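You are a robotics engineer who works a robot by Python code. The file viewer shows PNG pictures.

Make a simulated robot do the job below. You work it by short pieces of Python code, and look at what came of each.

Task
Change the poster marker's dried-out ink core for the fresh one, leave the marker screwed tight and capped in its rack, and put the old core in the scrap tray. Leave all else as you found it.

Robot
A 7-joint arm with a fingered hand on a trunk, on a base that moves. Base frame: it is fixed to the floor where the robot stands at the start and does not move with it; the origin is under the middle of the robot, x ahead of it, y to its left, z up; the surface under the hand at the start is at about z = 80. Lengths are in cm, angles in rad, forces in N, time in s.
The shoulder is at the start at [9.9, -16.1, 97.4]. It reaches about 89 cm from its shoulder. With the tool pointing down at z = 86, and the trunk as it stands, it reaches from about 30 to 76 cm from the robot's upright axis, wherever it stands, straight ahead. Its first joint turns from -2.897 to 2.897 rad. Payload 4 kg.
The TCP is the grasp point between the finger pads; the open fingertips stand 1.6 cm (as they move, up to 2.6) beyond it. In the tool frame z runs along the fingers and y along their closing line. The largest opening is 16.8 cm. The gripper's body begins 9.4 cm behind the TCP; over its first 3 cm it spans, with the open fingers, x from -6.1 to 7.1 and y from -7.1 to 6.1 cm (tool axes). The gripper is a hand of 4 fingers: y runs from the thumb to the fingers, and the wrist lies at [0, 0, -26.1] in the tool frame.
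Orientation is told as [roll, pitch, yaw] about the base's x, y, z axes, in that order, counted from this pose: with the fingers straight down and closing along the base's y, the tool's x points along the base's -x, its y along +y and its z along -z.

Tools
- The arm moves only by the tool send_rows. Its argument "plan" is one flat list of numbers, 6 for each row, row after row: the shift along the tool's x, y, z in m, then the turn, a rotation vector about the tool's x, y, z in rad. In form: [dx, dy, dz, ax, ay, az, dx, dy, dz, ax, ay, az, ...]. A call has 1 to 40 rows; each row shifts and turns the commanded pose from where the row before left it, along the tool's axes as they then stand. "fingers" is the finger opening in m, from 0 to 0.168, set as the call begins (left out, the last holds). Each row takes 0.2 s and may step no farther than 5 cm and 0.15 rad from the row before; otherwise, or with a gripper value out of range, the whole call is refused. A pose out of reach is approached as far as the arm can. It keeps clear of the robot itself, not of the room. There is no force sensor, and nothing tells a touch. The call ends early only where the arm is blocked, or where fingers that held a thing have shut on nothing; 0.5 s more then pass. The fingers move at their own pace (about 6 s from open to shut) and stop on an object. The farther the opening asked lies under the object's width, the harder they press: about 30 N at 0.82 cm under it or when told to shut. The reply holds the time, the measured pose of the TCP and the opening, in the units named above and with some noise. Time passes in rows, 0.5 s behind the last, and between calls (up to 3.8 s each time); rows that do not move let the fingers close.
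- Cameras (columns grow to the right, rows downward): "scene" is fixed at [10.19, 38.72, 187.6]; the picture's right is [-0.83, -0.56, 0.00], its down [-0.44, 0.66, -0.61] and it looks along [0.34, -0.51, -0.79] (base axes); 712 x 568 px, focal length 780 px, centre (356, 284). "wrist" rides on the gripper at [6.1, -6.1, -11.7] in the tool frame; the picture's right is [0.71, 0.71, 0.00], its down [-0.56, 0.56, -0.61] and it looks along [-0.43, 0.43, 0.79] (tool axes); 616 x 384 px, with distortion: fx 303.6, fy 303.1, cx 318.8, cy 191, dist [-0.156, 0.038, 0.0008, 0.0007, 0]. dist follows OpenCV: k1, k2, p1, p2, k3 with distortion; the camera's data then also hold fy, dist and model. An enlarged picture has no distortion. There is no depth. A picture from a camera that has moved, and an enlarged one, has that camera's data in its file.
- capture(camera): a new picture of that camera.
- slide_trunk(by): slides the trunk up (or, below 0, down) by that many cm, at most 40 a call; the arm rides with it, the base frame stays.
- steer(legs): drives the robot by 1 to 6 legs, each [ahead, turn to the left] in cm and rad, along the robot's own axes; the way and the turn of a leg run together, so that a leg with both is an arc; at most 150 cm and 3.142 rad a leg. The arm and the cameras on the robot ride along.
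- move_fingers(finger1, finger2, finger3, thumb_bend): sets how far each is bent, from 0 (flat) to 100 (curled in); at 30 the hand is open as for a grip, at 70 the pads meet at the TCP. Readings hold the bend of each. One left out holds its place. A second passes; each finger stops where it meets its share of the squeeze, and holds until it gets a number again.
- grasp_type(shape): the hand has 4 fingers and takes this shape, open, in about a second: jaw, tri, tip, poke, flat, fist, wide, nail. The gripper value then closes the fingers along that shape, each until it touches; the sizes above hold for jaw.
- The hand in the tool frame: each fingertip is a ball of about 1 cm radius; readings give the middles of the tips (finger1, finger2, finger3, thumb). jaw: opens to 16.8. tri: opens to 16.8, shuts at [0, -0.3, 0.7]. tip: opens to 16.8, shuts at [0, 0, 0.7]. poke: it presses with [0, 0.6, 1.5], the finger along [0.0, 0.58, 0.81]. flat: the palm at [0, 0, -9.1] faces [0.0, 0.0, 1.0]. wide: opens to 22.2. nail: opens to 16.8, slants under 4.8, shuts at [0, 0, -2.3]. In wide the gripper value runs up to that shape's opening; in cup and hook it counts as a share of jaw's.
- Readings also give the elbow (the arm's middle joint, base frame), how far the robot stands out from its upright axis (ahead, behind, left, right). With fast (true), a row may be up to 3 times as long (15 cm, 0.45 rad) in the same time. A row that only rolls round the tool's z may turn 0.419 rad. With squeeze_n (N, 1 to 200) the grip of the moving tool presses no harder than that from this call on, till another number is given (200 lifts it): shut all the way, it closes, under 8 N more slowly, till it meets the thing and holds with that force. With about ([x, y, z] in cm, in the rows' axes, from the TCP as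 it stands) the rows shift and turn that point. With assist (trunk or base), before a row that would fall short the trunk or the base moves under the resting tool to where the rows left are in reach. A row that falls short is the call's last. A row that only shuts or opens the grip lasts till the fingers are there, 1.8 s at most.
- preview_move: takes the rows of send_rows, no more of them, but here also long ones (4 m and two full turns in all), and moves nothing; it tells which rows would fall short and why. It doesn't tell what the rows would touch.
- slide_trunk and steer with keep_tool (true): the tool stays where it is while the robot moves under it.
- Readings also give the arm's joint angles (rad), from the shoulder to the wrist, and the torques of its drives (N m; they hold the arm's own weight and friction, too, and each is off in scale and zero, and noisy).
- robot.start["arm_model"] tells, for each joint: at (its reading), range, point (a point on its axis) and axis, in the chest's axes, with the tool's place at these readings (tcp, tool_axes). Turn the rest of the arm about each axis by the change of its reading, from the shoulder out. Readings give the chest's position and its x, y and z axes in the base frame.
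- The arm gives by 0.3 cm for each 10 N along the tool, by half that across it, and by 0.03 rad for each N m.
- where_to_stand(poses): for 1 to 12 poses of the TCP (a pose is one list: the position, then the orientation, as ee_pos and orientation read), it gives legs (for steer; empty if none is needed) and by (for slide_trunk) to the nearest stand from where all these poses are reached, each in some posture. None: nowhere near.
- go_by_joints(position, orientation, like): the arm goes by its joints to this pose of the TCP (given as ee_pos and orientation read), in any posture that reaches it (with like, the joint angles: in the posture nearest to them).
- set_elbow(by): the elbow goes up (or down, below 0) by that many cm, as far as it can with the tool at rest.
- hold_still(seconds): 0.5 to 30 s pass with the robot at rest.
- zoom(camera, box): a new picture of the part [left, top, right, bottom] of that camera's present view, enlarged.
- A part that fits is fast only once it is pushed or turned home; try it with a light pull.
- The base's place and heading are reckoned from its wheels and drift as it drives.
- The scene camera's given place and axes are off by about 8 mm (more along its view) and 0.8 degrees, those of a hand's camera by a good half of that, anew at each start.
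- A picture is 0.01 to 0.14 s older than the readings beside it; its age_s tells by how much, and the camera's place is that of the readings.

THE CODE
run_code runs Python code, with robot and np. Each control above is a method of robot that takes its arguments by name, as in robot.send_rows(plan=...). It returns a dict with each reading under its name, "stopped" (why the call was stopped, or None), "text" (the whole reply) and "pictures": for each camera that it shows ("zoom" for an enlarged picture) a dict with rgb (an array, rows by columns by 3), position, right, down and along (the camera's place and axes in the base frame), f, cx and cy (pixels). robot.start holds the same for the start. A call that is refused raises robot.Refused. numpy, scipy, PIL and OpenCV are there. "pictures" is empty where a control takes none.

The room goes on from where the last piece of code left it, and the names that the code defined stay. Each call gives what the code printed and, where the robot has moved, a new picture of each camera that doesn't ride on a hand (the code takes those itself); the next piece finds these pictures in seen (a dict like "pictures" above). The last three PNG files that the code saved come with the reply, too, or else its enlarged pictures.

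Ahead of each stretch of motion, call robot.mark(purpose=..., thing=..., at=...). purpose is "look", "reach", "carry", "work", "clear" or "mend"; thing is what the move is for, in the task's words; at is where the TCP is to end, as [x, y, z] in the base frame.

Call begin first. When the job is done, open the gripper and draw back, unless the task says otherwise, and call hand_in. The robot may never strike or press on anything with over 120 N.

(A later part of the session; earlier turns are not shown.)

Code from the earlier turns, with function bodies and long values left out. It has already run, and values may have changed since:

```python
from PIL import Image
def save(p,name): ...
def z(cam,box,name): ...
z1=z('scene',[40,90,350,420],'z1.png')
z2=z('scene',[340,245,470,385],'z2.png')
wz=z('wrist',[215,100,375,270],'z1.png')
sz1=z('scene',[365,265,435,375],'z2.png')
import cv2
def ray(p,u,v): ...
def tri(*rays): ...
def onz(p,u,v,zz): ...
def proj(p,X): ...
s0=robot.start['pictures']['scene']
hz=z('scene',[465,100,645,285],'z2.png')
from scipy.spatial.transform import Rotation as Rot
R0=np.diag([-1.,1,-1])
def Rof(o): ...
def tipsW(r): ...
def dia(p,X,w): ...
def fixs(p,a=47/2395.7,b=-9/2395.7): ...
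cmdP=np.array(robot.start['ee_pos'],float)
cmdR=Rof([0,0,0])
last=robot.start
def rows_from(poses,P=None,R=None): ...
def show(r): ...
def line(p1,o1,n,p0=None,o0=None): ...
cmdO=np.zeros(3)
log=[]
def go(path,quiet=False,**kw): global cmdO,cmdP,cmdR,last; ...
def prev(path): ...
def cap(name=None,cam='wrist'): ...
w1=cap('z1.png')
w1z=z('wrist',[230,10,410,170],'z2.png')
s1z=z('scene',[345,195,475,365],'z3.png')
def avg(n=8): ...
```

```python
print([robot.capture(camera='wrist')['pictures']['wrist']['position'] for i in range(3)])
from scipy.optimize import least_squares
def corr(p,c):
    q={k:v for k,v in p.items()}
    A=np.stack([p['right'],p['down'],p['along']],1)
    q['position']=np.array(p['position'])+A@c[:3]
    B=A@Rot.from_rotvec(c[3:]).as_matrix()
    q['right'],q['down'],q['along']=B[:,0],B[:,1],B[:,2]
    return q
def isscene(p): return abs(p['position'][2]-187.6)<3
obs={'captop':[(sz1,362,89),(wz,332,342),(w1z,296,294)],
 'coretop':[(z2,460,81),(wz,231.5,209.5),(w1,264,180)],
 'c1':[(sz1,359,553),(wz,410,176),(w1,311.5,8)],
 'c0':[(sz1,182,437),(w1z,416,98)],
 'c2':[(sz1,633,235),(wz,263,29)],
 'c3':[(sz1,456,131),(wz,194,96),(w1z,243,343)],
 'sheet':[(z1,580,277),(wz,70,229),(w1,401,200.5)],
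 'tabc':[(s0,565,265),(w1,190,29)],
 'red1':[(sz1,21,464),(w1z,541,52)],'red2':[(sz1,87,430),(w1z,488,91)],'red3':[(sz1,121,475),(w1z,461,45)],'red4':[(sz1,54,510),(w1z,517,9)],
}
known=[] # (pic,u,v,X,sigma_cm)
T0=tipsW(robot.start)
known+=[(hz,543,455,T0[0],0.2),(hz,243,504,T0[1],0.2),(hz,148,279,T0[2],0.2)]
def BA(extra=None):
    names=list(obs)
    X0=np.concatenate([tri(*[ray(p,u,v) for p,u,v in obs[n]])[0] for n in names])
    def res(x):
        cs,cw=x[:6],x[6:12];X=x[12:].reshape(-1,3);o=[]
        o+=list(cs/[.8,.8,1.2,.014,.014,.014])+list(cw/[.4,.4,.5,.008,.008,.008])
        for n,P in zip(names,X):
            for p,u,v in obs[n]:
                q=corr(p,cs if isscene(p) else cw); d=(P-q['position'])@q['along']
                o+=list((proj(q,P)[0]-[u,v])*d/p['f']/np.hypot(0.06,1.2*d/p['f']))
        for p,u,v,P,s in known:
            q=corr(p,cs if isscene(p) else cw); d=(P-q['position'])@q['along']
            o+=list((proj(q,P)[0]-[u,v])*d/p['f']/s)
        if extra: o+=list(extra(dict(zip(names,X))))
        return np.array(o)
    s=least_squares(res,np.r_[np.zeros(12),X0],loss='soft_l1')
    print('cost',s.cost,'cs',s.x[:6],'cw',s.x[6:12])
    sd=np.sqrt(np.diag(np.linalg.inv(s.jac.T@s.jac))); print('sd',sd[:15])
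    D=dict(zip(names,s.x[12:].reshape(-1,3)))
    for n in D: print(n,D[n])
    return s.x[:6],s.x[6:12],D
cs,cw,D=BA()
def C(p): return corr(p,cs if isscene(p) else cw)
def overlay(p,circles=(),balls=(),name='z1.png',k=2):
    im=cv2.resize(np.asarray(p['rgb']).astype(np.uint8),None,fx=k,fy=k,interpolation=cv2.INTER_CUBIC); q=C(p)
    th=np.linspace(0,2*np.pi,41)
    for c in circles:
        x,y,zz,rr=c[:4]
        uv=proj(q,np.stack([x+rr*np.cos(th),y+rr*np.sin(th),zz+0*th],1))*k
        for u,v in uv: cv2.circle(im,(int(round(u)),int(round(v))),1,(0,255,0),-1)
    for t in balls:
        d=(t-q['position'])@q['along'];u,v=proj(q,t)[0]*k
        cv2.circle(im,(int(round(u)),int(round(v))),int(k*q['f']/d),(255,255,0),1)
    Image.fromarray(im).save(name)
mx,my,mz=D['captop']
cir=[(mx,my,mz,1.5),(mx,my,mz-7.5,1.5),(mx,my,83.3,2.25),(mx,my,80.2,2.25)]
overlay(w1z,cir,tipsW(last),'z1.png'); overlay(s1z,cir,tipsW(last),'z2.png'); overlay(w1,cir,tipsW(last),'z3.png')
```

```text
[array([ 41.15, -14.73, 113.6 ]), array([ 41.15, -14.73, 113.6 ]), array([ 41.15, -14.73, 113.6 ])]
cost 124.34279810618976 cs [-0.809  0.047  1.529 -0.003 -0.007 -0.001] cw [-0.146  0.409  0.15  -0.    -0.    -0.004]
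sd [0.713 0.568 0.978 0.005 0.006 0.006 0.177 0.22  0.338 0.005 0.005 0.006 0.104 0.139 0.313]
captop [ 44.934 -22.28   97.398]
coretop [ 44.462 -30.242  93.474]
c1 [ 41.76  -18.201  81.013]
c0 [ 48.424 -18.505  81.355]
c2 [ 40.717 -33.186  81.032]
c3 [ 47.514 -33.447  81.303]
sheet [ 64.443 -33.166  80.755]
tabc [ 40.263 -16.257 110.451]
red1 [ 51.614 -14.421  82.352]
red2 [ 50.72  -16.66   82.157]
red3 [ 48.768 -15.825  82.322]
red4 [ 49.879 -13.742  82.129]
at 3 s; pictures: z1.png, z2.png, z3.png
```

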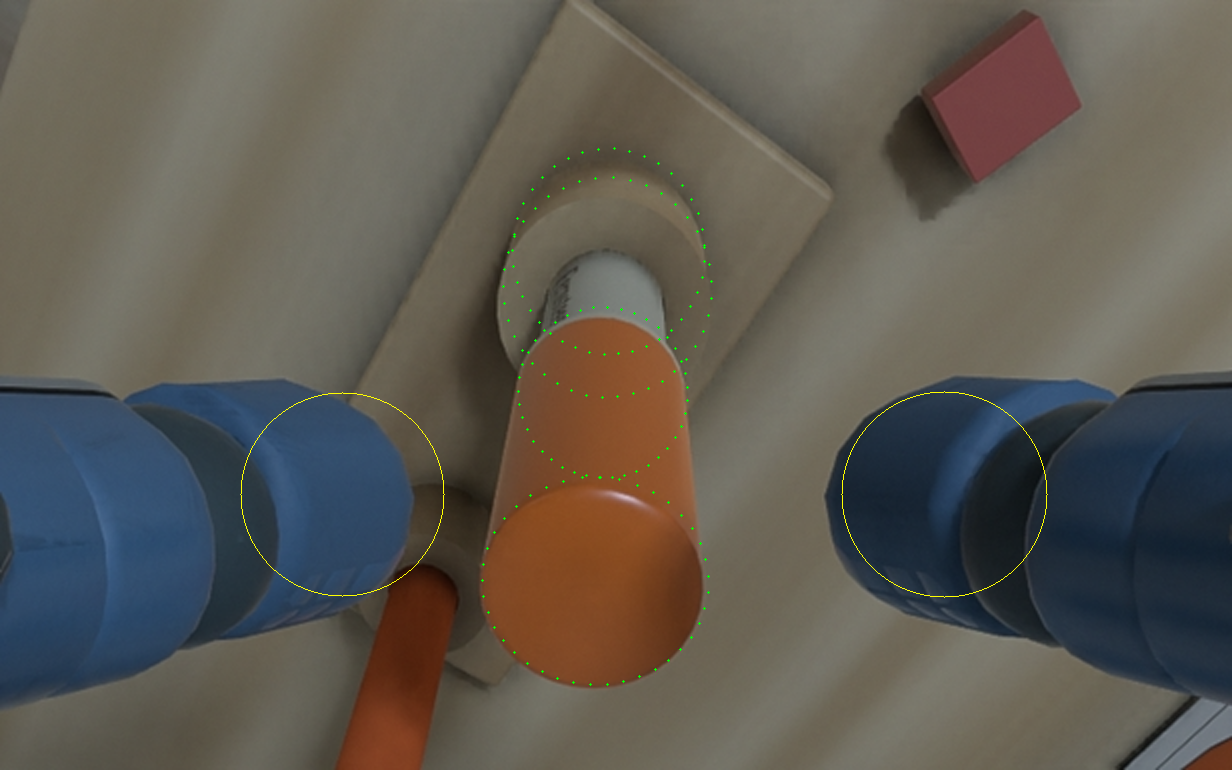

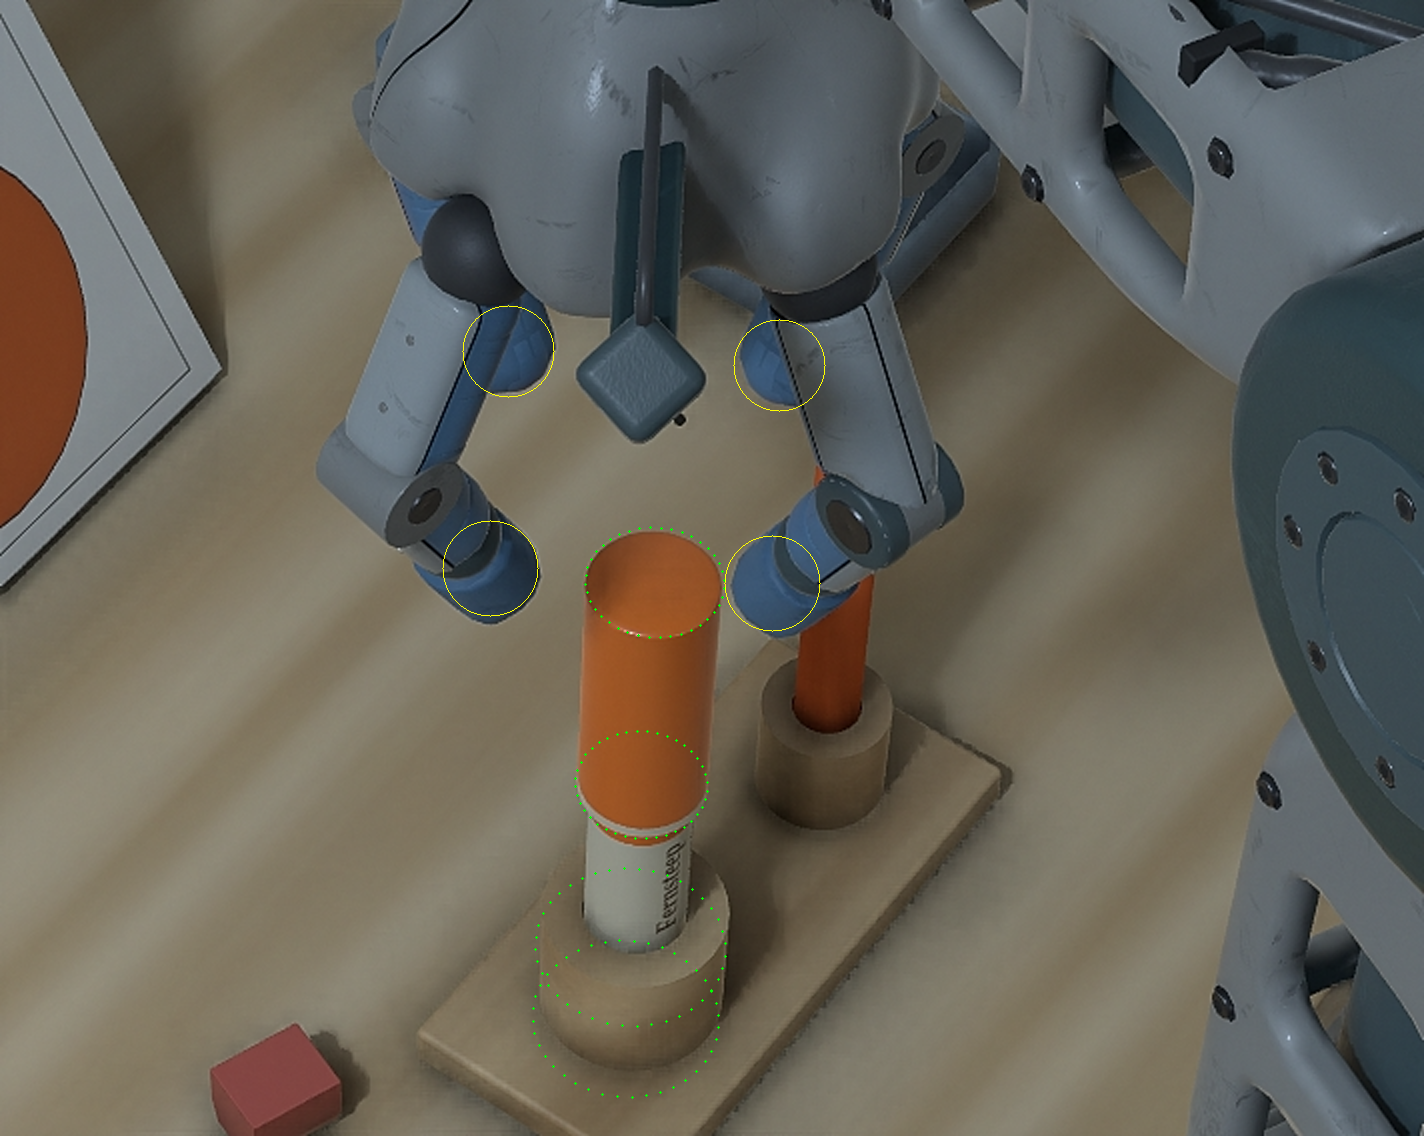

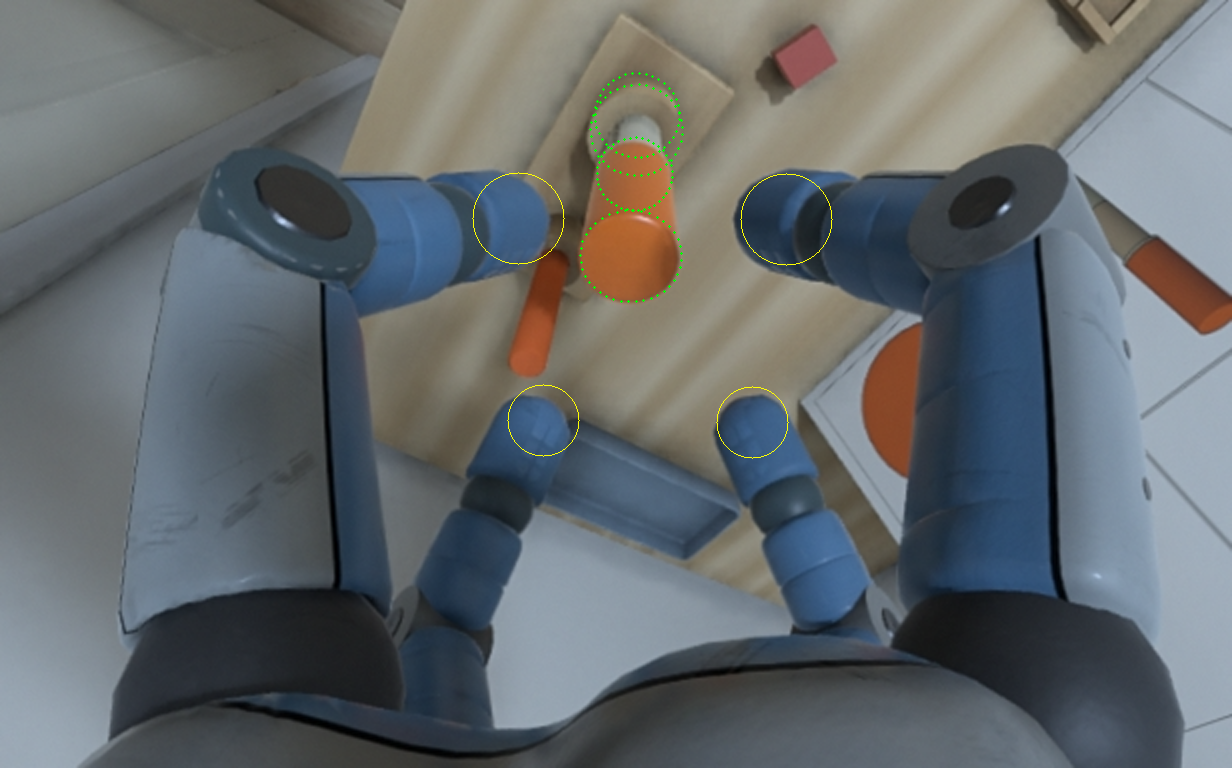

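```python
del obs['tabc']
r1=last
rad=np.mean([np.hypot(t[0],t[1]) for t in r1['fingertips']])
T1=np.array(r1['ee_pos'])+np.array([[rad,0,.71],[0,rad,.71],[-rad,0,.71],[0,-rad,.71]])@Rof(r1['orientation']).T
known+=[(w1z,928/2,496/2,T1[0],0.08),(w1z,311/2,496/2,T1[3],0.08),(w1,750/2,430/2,T1[1],0.08),(w1,533/2,430/2,T1[2],0.08)]
known+=[(s1z,492/2,575/2,T1[0],0.08),(s1z,778/2,589/2,T1[3],0.08),(s1z,507/2,346/2,T1[1],0.08),(s1z,785/2,360/2,T1[2],0.08)]
flat=lambda D:[(D[a][2]-D['c0'][2])/0.08 for a in ['c1','c2','c3']]
cs,cw,D=BA(flat)
mx,my,mz=D['captop']
cir=[(mx,my,mz,1.5),(mx,my,mz-7.3,1.5),(mx,my,84.3,2.25),(mx,my,D['c0'][2],2.25)]
overlay(w1z,cir,T1,'z1.png'); overlay(s1z,cir,T1,'z2.png')
```

```text
cost 13.409410047067862 cs [-0.62  -0.576  1.742 -0.009 -0.009  0.001] cw [ 0.136  0.267  0.525 -0.001 -0.009  0.   ]
sd [0.467 0.6   0.53  0.005 0.004 0.004 0.07  0.088 0.151 0.004 0.003 0.004 0.068 0.082 0.164]
captop [ 45.051 -22.314  97.163]
coretop [ 44.522 -30.246  93.239]
c1 [ 41.893 -18.224  80.823]
c0 [ 48.63 -18.65  80.85]
c2 [ 40.778 -33.136  80.833]
c3 [ 47.64  -33.512  80.89 ]
sheet [ 64.619 -33.311  80.371]
red1 [ 51.84  -14.57   81.891]
red2 [ 50.931 -16.803  81.7  ]
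red3 [ 48.968 -15.949  81.904]
red4 [ 50.097 -13.876  81.692]
at 3 s; pictures: z1.png, z2.png
```

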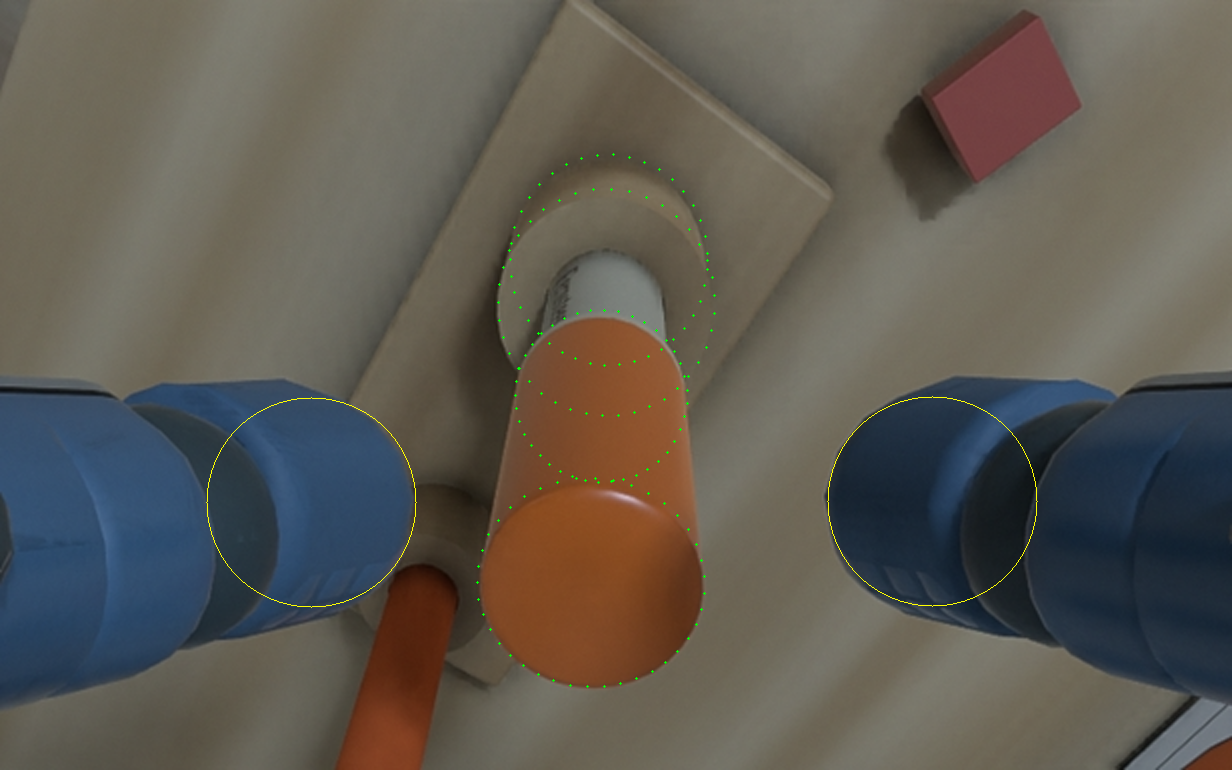

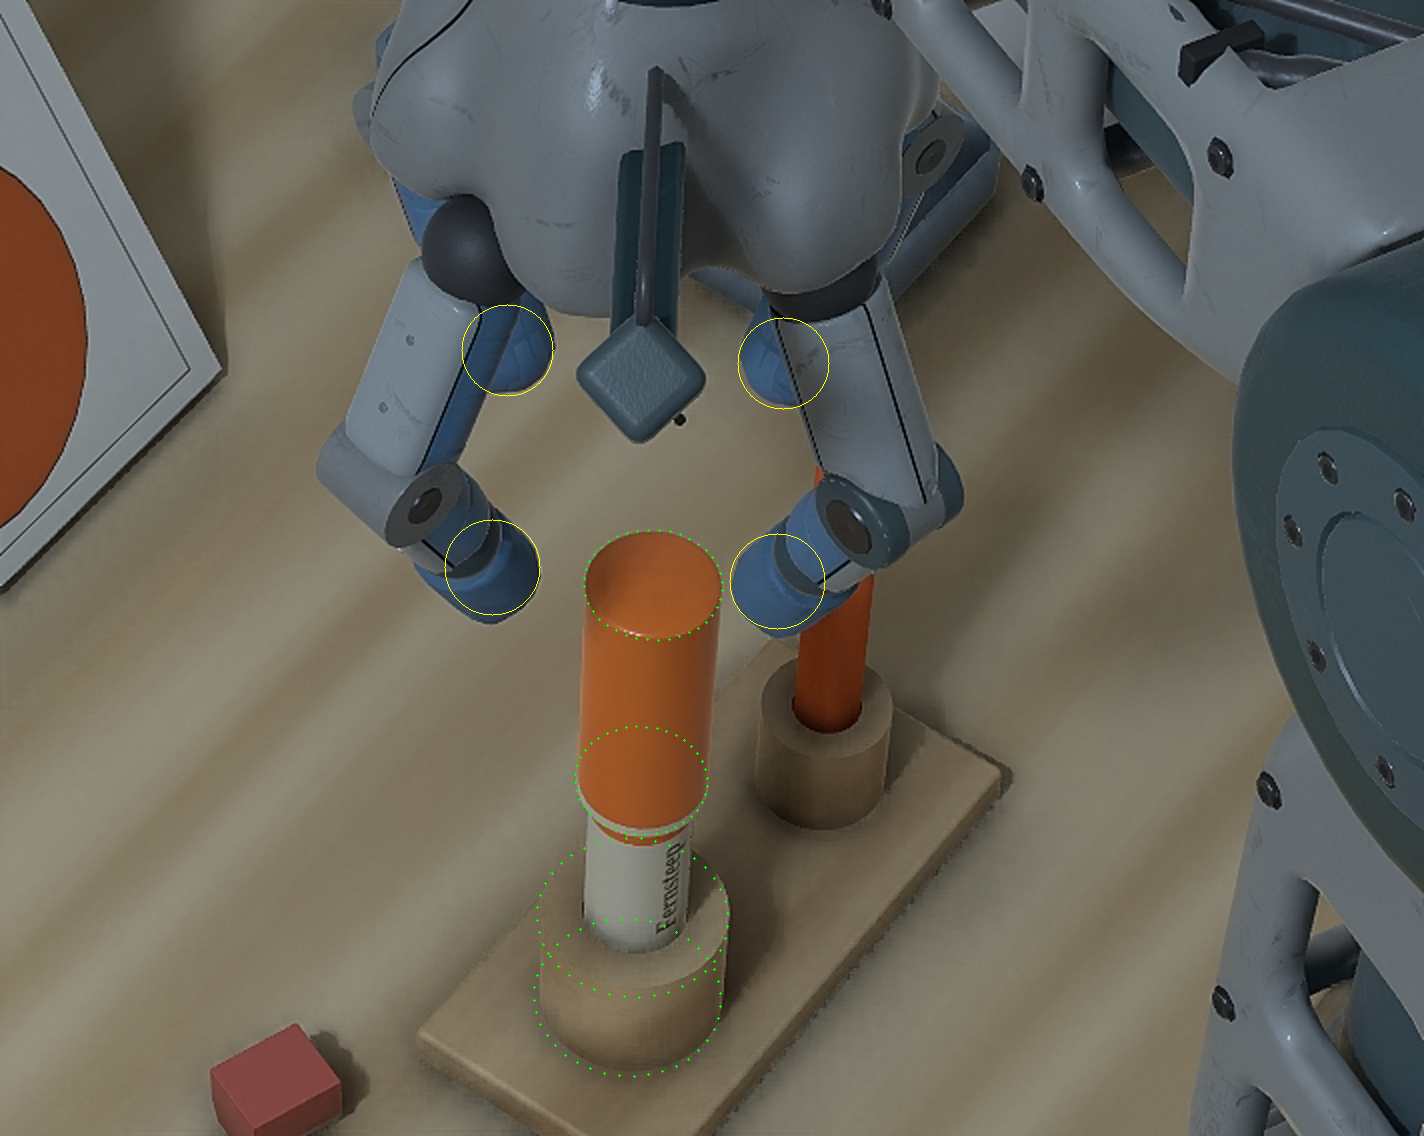

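```python
robot.mark(purpose='reach',thing="marker's cap",at=[45.03,-22.32,95])
r=go(line([44.86,-22.36,95.05],[0,0,-1.83],5),fingers=0.042)
w2z=z('wrist',[230,90,410,250],'z1.png')
print(r['text'])
```

```text
cmd [ 44.86 -22.36  95.05] [ 0.    0.   -1.83]
{'stopped': None, 't': 4.8, 'ee_pos': [44.82, -22.23, 95.06], 'orientation': [-0.003, -0.001, -1.832], 'gripper_width': 4.26, 'bend': [59.0, 59.0, 59.0, 60.0], 'fingertips': [[3.17, 0.01, 0.71], [-0.04, 3.23, 0.67], [-3.23, 0.0, 0.64], [0.06, -3.2, 0.64]], 'joint angles': [0.475, 0.068, -0.082, 2.157, 0.007, 1.07, -0.29], 'joint torques': [0.14, -0.34, -6.41, -5.96, 0.16, 0.09, 0.02], 'trunk travel left (down, up)': [-53.8, 5.2]}
z1.png (385, 616, 3) {'position': array([ 40.49, -15.01, 106.75]), 'right': array([ 0.865,  0.501, -0.004]), 'down': array([ 0.397, -0.682,  0.614]), 'along': array([ 0.305, -0.533, -0.789]), 'f': 709.4, 'cx': 305.1, 'cy': 244.3, 'age_s': 0.022}
t: 4.8
ee_pos: [44.82, -22.23, 95.06]
orientation: [-0.003, -0.001, -1.832]
gripper_width: 4.26
shape: jaw
bend: [59.0, 59.0, 59.0, 60.0]
fingertips: [[3.17, 0.01, 0.71], [-0.04, 3.23, 0.67], [-3.23, 0.0, 0.64], [0.06, -3.2, 0.64]]
joint angles: [0.475, 0.068, -0.082, 2.157, 0.007, 1.07, -0.29]
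joint torques: [0.14, -0.34, -6.41, -5.96, 0.16, 0.09, 0.02]
elbow: [22.29, -8.31, 131.94]
joints allow a turn about the tool's z of: [3.491, -2.967]
trunk travel left (down, up): [-53.8, 5.2]
robot x, y, heading: [0.21, 0.23, 0.003]
stands out: [52.6, 25.5, 26.7, 30.1]
chest position: [-0.08, -0.01, 105.37]
chest axes: [[1.0, 0.0, 0.0002], [0.0, 1.0, -0.0001], [-0.0002, 0.0001, 1.0]]
at 5 s; pictures: scene, z1.png
```

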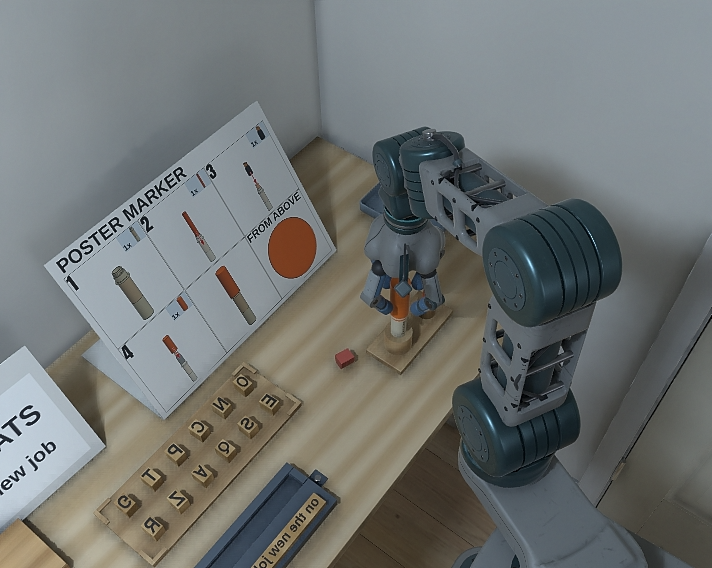

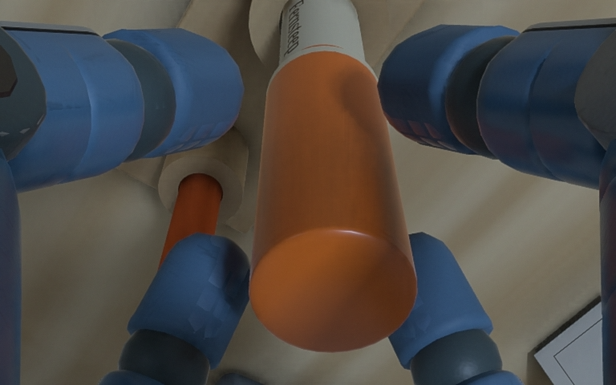

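```python
print(onz(C(w2z),333,289,97.1))
overlay(w2z,cir,tipsW(last),'z1.png')
AM=robot.start['arm_model']
def fk(r,q=None):
    q=np.array(r['joint angles']) if q is None else q
    Rr=np.eye(3);t=np.zeros(3);pts=[];axs=[]
    for a,p,q0,qq in zip(AM['axis'],AM['point'],AM['at'],q):
        a=np.array(a);a=a/np.linalg.norm(a);p=np.array(p)
        pts.append(Rr@p+t);axs.append(Rr@a)
        Rj=Rot.from_rotvec(a*(qq-q0)).as_matrix()
        t=t+Rr@(p-Rj@p);Rr=Rr@Rj
    c=np.array(r['chest position'])
    return Rr@np.array(AM['tcp'])+t+c,Rr@np.array(AM['tool_axes']).T,np.array(pts)+c,np.array(axs)
for _,_,rr in log: print(fk(rr)[0],rr['ee_pos'],rr['chest position'])
def wrench(r,r0):
    P,_,pts,axs=fk(r);J=np.array([np.r_[np.cross(a,(P-p)/100),a] for p,a in zip(pts,axs)])
    dt=np.array(r['joint torques'])-np.array(r0['joint torques'])
    return np.linalg.lstsq(J[:,[0,1,2,5]],dt,rcond=None)[0]
```

```text
[ 45.35  -22.443  97.1  ]
[ 45.421 -22.154 101.986] [45.45, -22.14, 101.93] [-0.04, -0.02, 105.37]
[ 44.722 -22.272  95.038] [44.82, -22.23, 95.06] [-0.08, -0.01, 105.37]
at 5 s; pictures: z1.png
```

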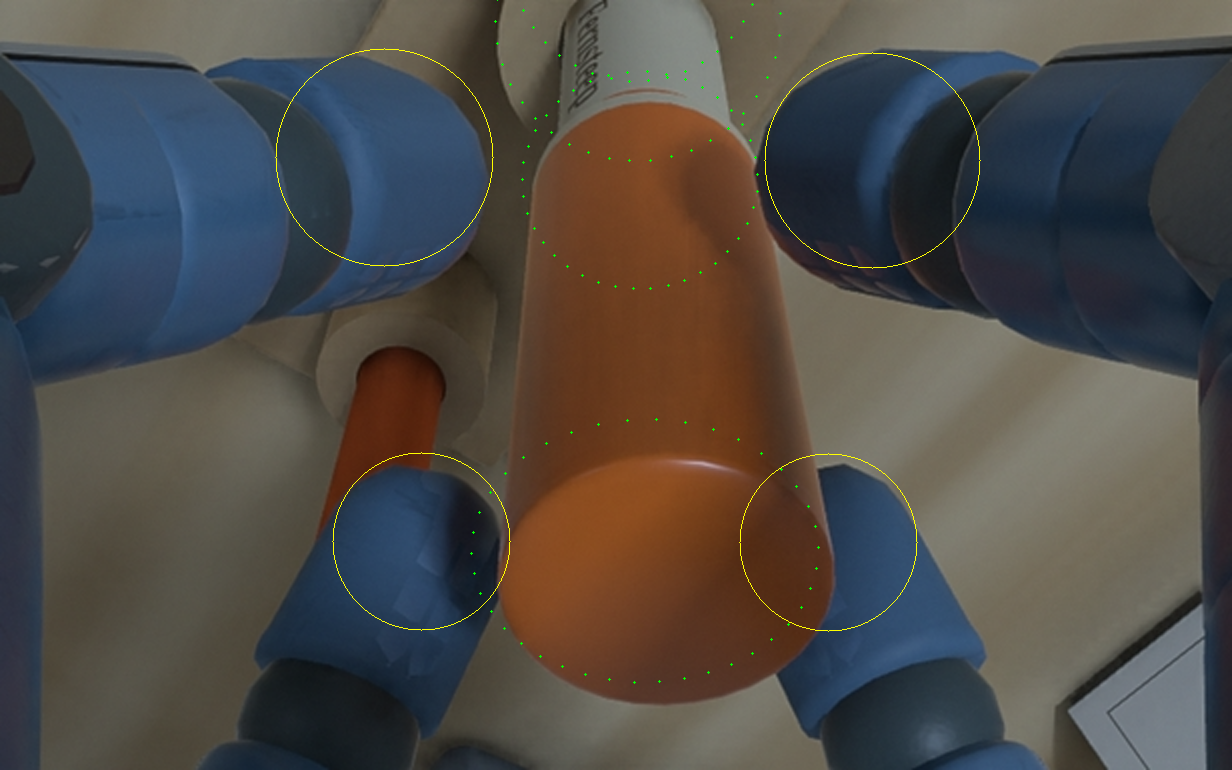

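```python
robot.mark(purpose='reach',thing="marker's cap",at=[45.15,-22.38,95])
r=go(line([45.18,-22.47,95.05],[0,0,-1.83],1)); rfree=r
w3z=z('wrist',[230,90,410,250],'z1.png')
def stay(n=1): return [(cmdP.copy(),cmdO.copy())]*n
r=go(stay(1),fingers=0.0,squeeze_n=25)
w4z=z('wrist',[230,90,410,250],'z2.png')
print(wrench(r,rfree))
```

```text
cmd [ 45.18 -22.47  95.05] [ 0.    0.   -1.83]
{'stopped': None, 't': 6.0, 'ee_pos': [45.23, -22.45, 95.14], 'orientation': [-0.003, -0.003, -1.832], 'gripper_width': 4.11, 'bend': [60.0, 60.0, 60.0, 60.0], 'fingertips': [[2.96, -0.1, 0.73], [-0.02, 3.05, 0.73], [-3.08, 0.0, 0.57], [0.01, -3.08, 0.63]], 'joint angles': [0.473, 0.068, -0.068, 2.142, 0.007, 1.072, -0.288], 'joint torques': [0.19, -0.25, -6.21, -5.79, 0.01, -0.06, 0.05], 'trunk travel left (down, up)': [-53.8, 5.2]}
z1.png (385, 616, 3) {'position': array([ 40.78, -15.04, 106.79]), 'right': array([ 0.865,  0.501, -0.003]), 'down': array([ 0.397, -0.681,  0.615]), 'along': array([ 0.307, -0.534, -0.788]), 'f': 709.4, 'cx': 305.1, 'cy': 244.3, 'age_s': 0.048}
cmd [ 45.18 -22.47  95.05] [ 0.    0.   -1.83]
{'stopped': None, 't': 7.5, 'ee_pos': [45.27, -22.45, 95.09], 'orientation': [-0.003, -0.001, -1.832], 'gripper_width': 2.43, 'bend': [65.0, 64.0, 65.0, 64.0], 'fingertips': [[2.04, -0.06, 0.58], [0.01, 2.13, 0.7], [-2.09, 0.04, 0.5], [-0.04, -2.03, 0.58]], 'joint angles': [0.473, 0.068, -0.066, 2.142, 0.005, 1.07, -0.286], 'joint torques': [0.3, -0.16, -6.95, -5.88, 0.07, 0.04, 0.04], 'trunk travel left (down, up)': [-53.8, 5.2]}
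z2.png (385, 616, 3) {'position': array([ 40.81, -15.04, 106.74]), 'right': array([ 0.865,  0.501, -0.002]), 'down': array([ 0.396, -0.681,  0.616]), 'along': array([ 0.307, -0.533, -0.788]), 'f': 709.4, 'cx': 305.1, 'cy': 244.3, 'age_s': 0.026}
[-1.053  0.284  2.417  0.006]
at 8 s; pictures: scene, z1.png, z2.png
```

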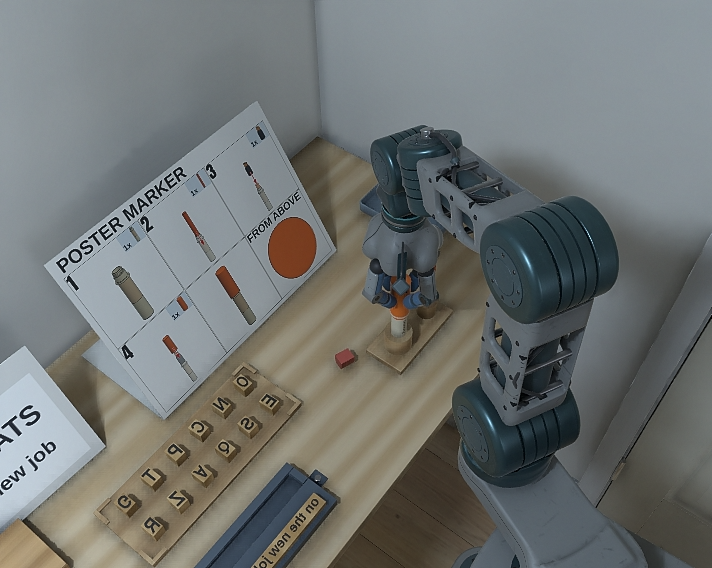

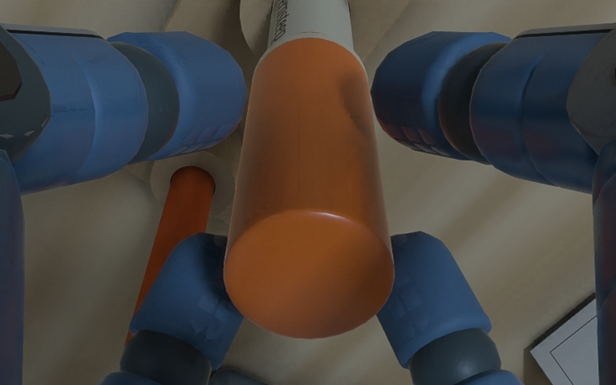

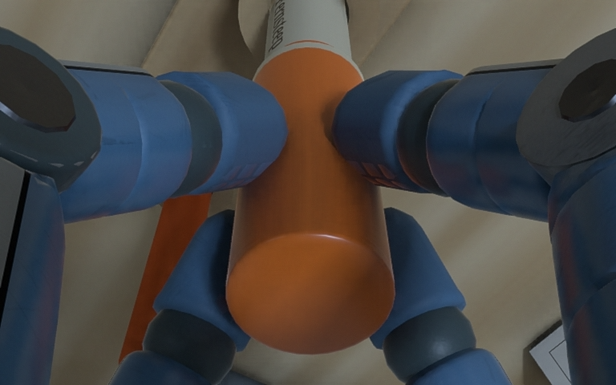

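```python
s4z=z('scene',[365,285,440,365],'z1.png')
robot.mark(purpose='work',thing="marker's cap",at=[45.15,-22.3,103.5])
r=go(line([45.12,-22.36,95.9],[0,0,-1.83],4))
print(wrench(r,rfree))
s5z=z('scene',[365,285,440,365],'z2.png')
w5z=z('wrist',[220,40,420,250],'z3.png')
```

```text
z1.png (568, 712, 3) {'position': array([ 10.19,  38.72, 187.6 ]), 'right': array([-0.832, -0.555,  0.   ]), 'down': array([-0.438,  0.657, -0.614]), 'along': array([ 0.341, -0.511, -0.789]), 'f': 5540.0, 'cx': 25.9, 'cy': -7.1, 'age_s': 0.053}
cmd [ 45.12 -22.36  95.9 ] [ 0.    0.   -1.83]
{'stopped': None, 't': 8.8, 'ee_pos': [45.19, -22.28, 96.0], 'orientation': [-0.001, -0.001, -1.832], 'gripper_width': 2.43, 'bend': [65.0, 65.0, 65.0, 64.0], 'fingertips': [[2.04, -0.06, 0.58], [-0.01, 1.99, 0.64], [-2.09, 0.04, 0.5], [-0.04, -2.03, 0.58]], 'joint angles': [0.473, 0.068, -0.084, 2.126, 0.007, 1.101, -0.286], 'joint torques': [0.13, -0.29, -6.27, -6.13, 0.18, 0.09, 0.02], 'trunk travel left (down, up)': [-53.8, 5.2]}
[ 0.057  0.09   0.705 -0.031]
z2.png (568, 712, 3) {'position': array([ 10.19,  38.72, 187.6 ]), 'right': array([-0.832, -0.555,  0.   ]), 'down': array([-0.438,  0.657, -0.614]), 'along': array([ 0.341, -0.511, -0.789]), 'f': 5540.0, 'cx': 25.9, 'cy': -7.1, 'age_s': 0.032}
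z3.png (385, 616, 3) {'position': array([ 40.86, -14.91, 107.6 ]), 'right': array([ 0.865,  0.501, -0.003]), 'down': array([ 0.397, -0.681,  0.615]), 'along': array([ 0.306, -0.533, -0.788]), 'f': 529.0, 'cx': 305.8, 'cy': 279.7, 'age_s': 0.039}
at 9 s; pictures: scene, z1.png, z2.png, z3.png
```

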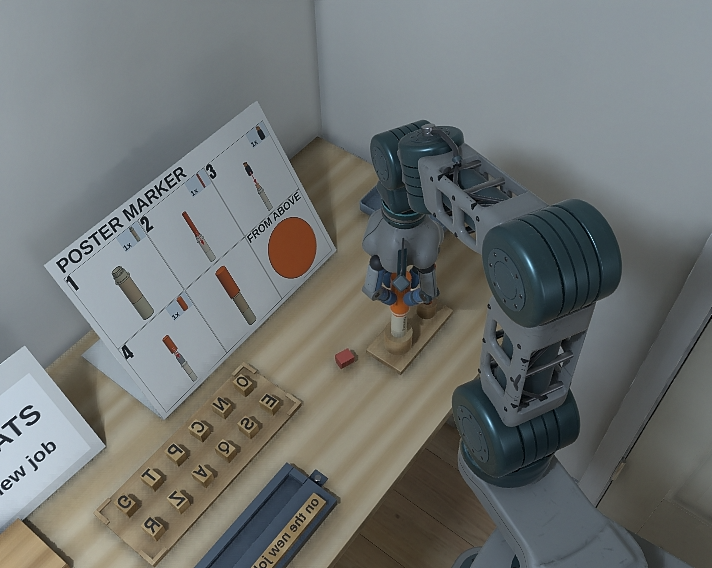

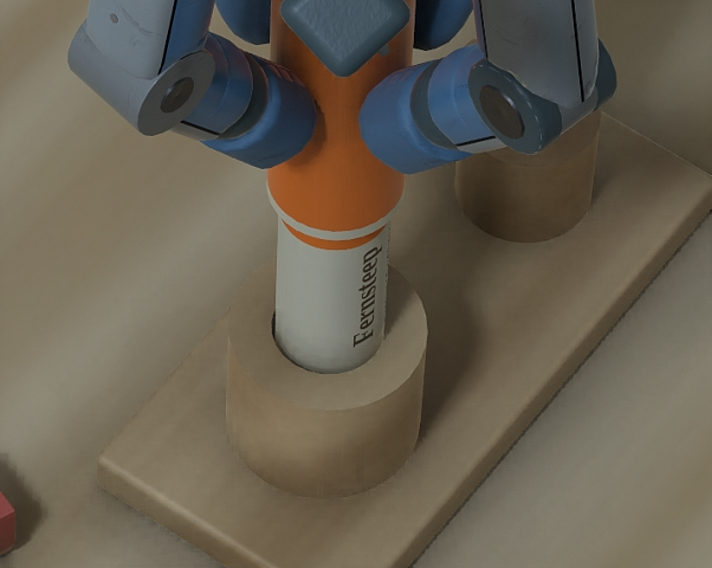

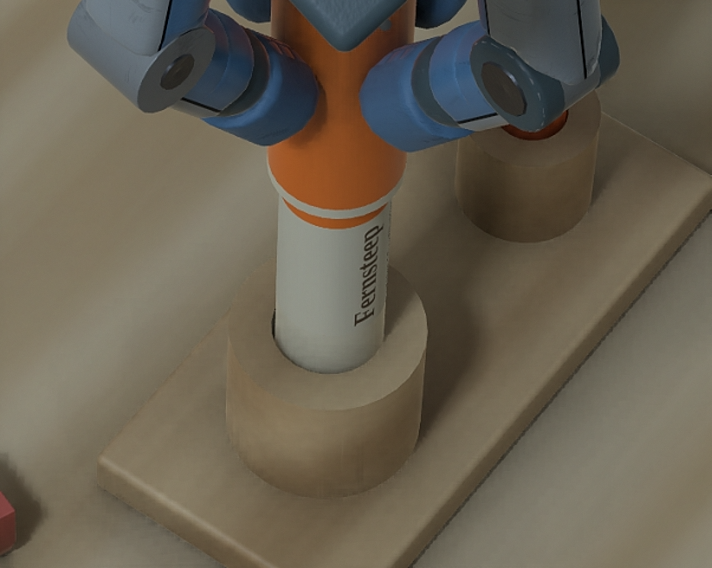

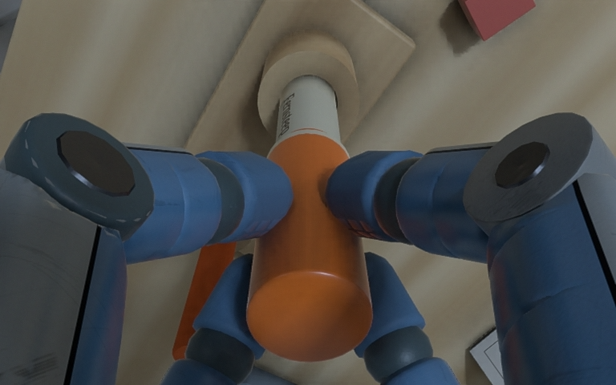

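```python
def z(cam,box,name=None,k=1):
    r=robot.zoom(camera=cam,box=box); p=r['pictures']['zoom']; p['read']=last
    if name: Image.fromarray(cv2.resize(np.asarray(p['rgb']).astype(np.uint8),None,fx=k,fy=k,interpolation=cv2.INTER_CUBIC)).save(name)
    return p
w5=cap('z1.png')
w5s=z('wrist',[275,52,365,116],'z2.png',2)
s5s=z('scene',[378,318,418,358],'z3.png')
```

```text
at 9 s; pictures: z1.png, z2.png, z3.png
```

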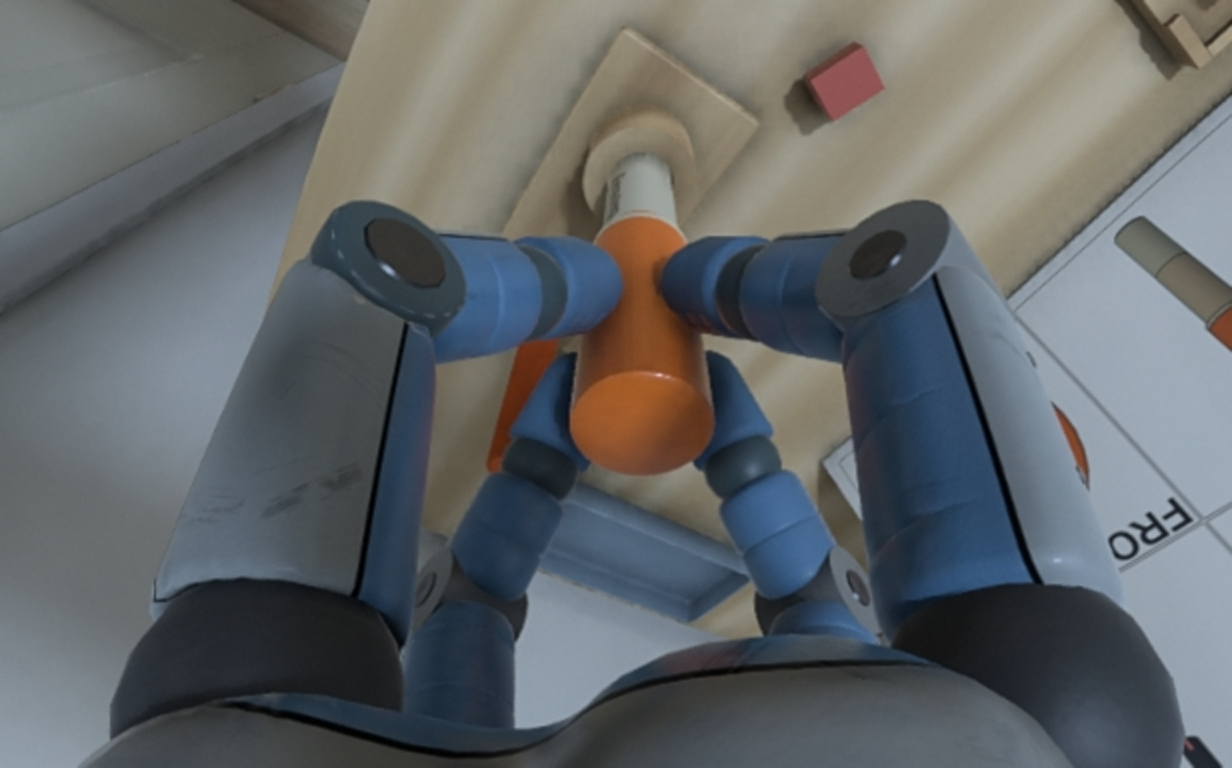

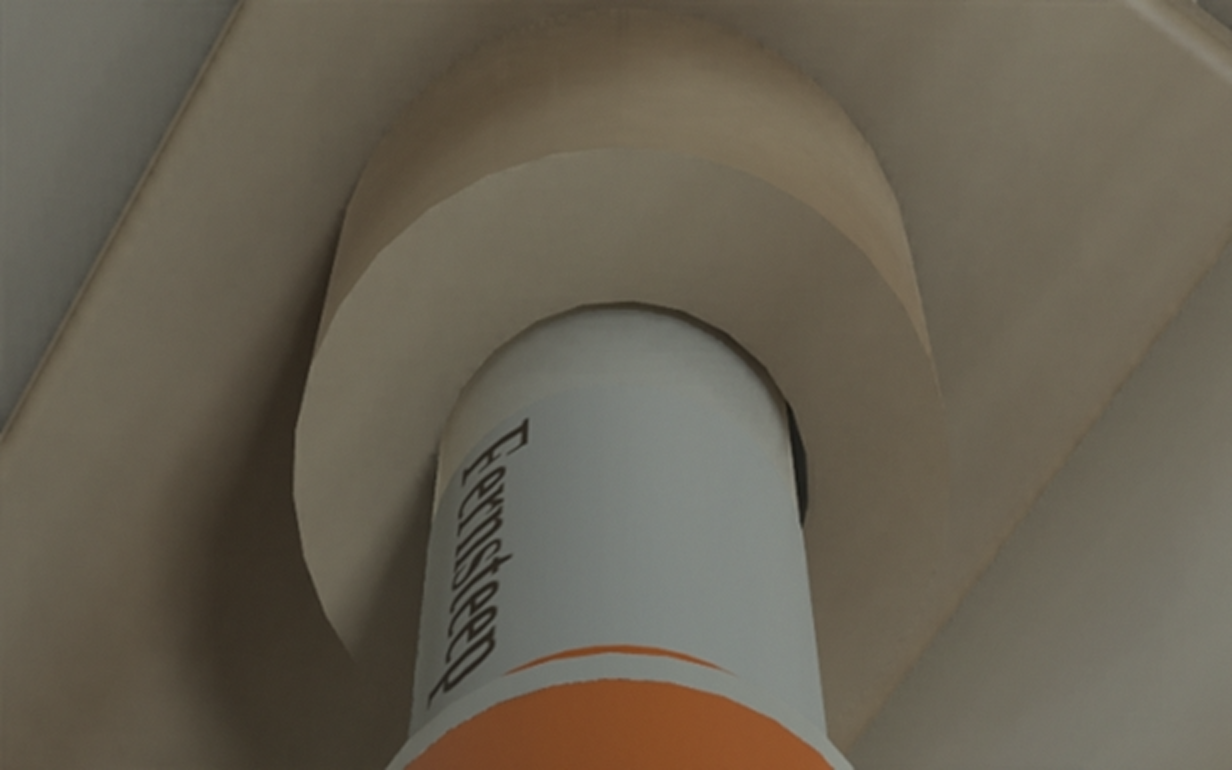

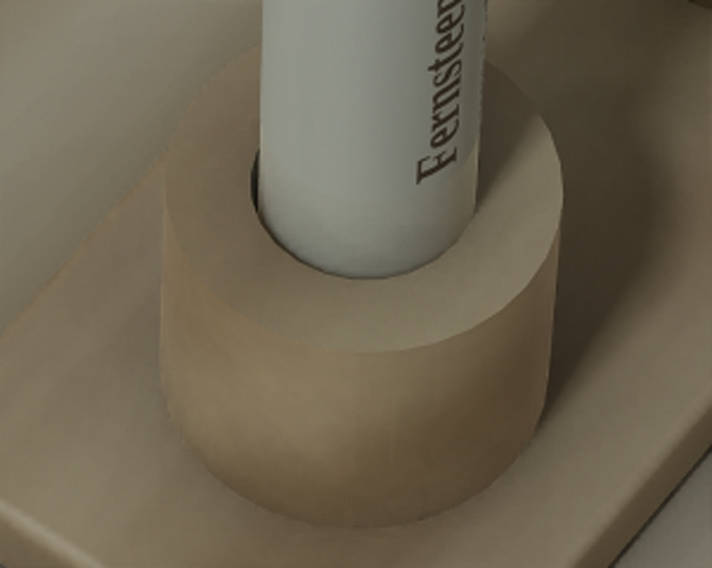

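```python
def RC(o): return Rot.from_rotvec([o[0],o[1],0]).as_matrix()@Rot.from_euler('z',o[2]).as_matrix()@R0
def tilt_of(r):
    u=-Rof(r['orientation'])[:,2]; return u[:2]
def go(path,quiet=False,**kw):
    global cmdP,cmdR,cmdO,last
    r=robot.send_rows(plan=rows_from([(p,RC(o)) for p,o in path]),**kw)
    cmdP=np.array(path[-1][0],float);cmdO=np.array(path[-1][1],float);cmdR=RC(cmdO);last=r
    log.append((cmdP.copy(),cmdO.copy(),{k:v for k,v in r.items() if k!='pictures'}))
    if r['stopped']: print('STOPPED',r['text'])
    elif not quiet:
        print('cmd',cmdP,cmdO,'err',np.array(r['ee_pos'])-cmdP,'roterr',Rot.from_matrix(Rof(r['orientation'])@cmdR.T).as_rotvec()); show(r)
    return r
def prev(path):
    print(robot.preview_move(plan=rows_from([(p,RC(o)) for p,o in path]))['text'])
rfree=dict(rfree); rfree['joint torques']=np.mean([log[i][2]['joint torques'] for i in (1,2,4)],0)
robot.mark(purpose='work',thing="marker's cap",at=[45.15,-22.9,95.2])
r=go(line([45.1,-22.98,95.12],[0.05,0,-1.83],5))
print(wrench(r,rfree))
s6z=z('scene',[365,285,440,365],'z2.png')
w6s=z('wrist',[220,40,420,250],'z3.png')
```

```text
cmd [ 45.1  -22.98  95.12] [ 0.05  0.   -1.83] err [0.02 0.07 0.28] roterr [-0.006 -0.     0.   ]
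{'stopped': None, 't': 10.0, 'ee_pos': [45.12, -22.91, 95.4], 'orientation': [-0.011, 0.043, -1.83], 'gripper_width': 2.48, 'bend': [65.0, 65.0, 65.0, 64.0], 'fingertips': [[2.04, -0.06, 0.58], [-0.01, 1.99, 0.64], [-2.09, 0.04, 0.5], [-0.04, -2.03, 0.58]], 'joint angles': [0.504, 0.096, -0.042, 2.107, -0.084, 1.1, -0.267], 'joint torques': [1.34, 0.66, -5.86, -4.72, 0.37, -0.2, -0.03], 'trunk travel left (down, up)': [-53.8, 5.2]}
[-1.985 -2.056 -2.586  0.062]
at 10 s; pictures: scene, z2.png, z3.png
```

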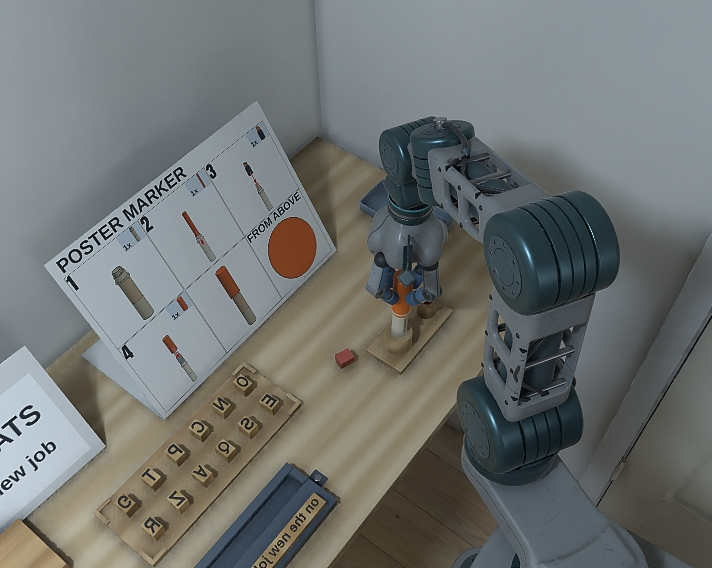

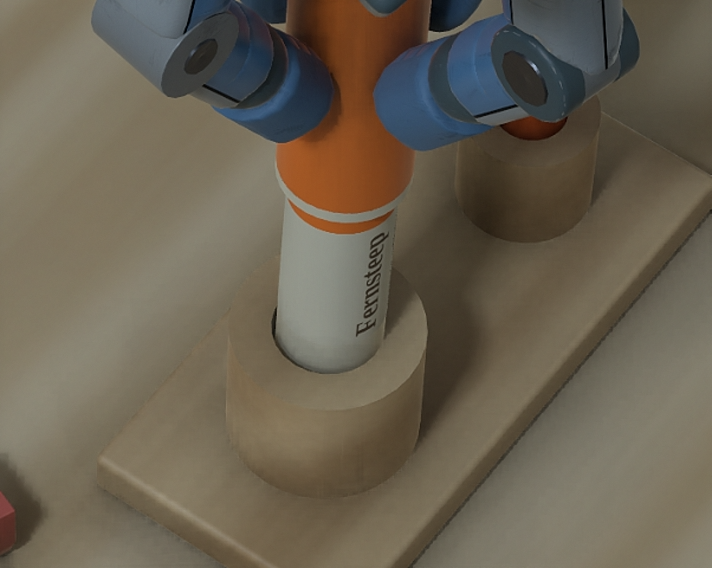

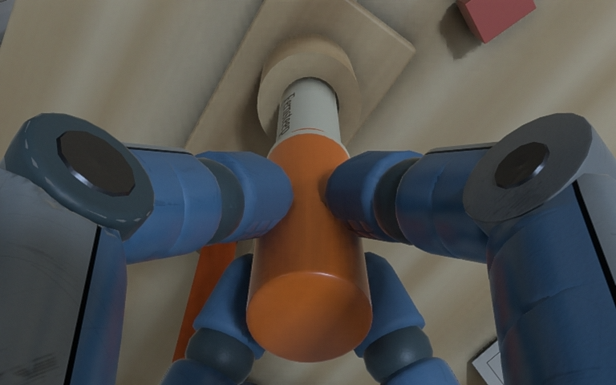

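```python
def wrench(r,r0=None):
    r0=r0 or rfree
    P,_,pts,axs=fk(r);J=np.array([np.r_[np.cross(a,(P-p)/100),a] for p,a in zip(pts,axs)])
    def grav(rr):
        P,Rt,pts,axs=fk(rr)
        ms=[(pts[3],1.2,3),((pts[3]+pts[4])/2,0.9,4),(pts[5],0.9,5),(P-14*Rt[:,2],0.8,7)]
        return np.array([sum(m*9.81*np.cross(axs[j],(c-pts[j])/100)[2] for c,m,n in ms if j<n) for j in range(7)])
    dt=np.array(r['joint torques'])-np.array(r0['joint torques'])-(grav(r)-grav(r0))
    s=np.array([.15,.15,.35,.25,.1,.08,.03]); pr=np.array([30,30,30,.5,.5,1])
    return np.linalg.lstsq(np.r_[J/s[:,None],np.diag(1/pr)],np.r_[dt/s,np.zeros(6)],rcond=None)[0]
print(wrench(last))
robot.mark(purpose='work',thing="marker's cap",at=[45.1,-23.4,96.1])
path=line([45.1,-23.36,95.25],[0.08,0,-1.83],3)
path+=line([45.1,-23.42,96.0],[0.08,0,-1.83],4,*path[-1])
r=go(path)
print(wrench(r))
s7z=z('scene',[365,285,440,365],'z2.png')
w7s=z('wrist',[220,40,420,250],'z3.png')
```

```text
[-2.588 -1.765 -4.674  0.043 -0.684  0.028]
cmd [ 45.1  -23.42  96.  ] [ 0.08  0.   -1.83] err [-0.07  0.19 -0.04] roterr [ 0.001 -0.001  0.005]
{'stopped': None, 't': 11.9, 'ee_pos': [45.03, -23.23, 95.96], 'orientation': [-0.02, 0.078, -1.826], 'gripper_width': 2.48, 'bend': [65.0, 65.0, 65.0, 64.0], 'fingertips': [[2.04, -0.06, 0.58], [-0.01, 1.99, 0.64], [-2.09, 0.04, 0.5], [-0.04, -2.03, 0.58]], 'joint angles': [0.525, 0.117, -0.026, 2.068, -0.157, 1.141, -0.244], 'joint torques': [1.93, 0.96, -7.42, -7.33, 0.63, -0.38, 0.05], 'trunk travel left (down, up)': [-53.8, 5.2]}
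[-0.235 -4.449  1.976  0.176 -0.059 -0.025]
at 12 s; pictures: scene, z2.png, z3.png
```

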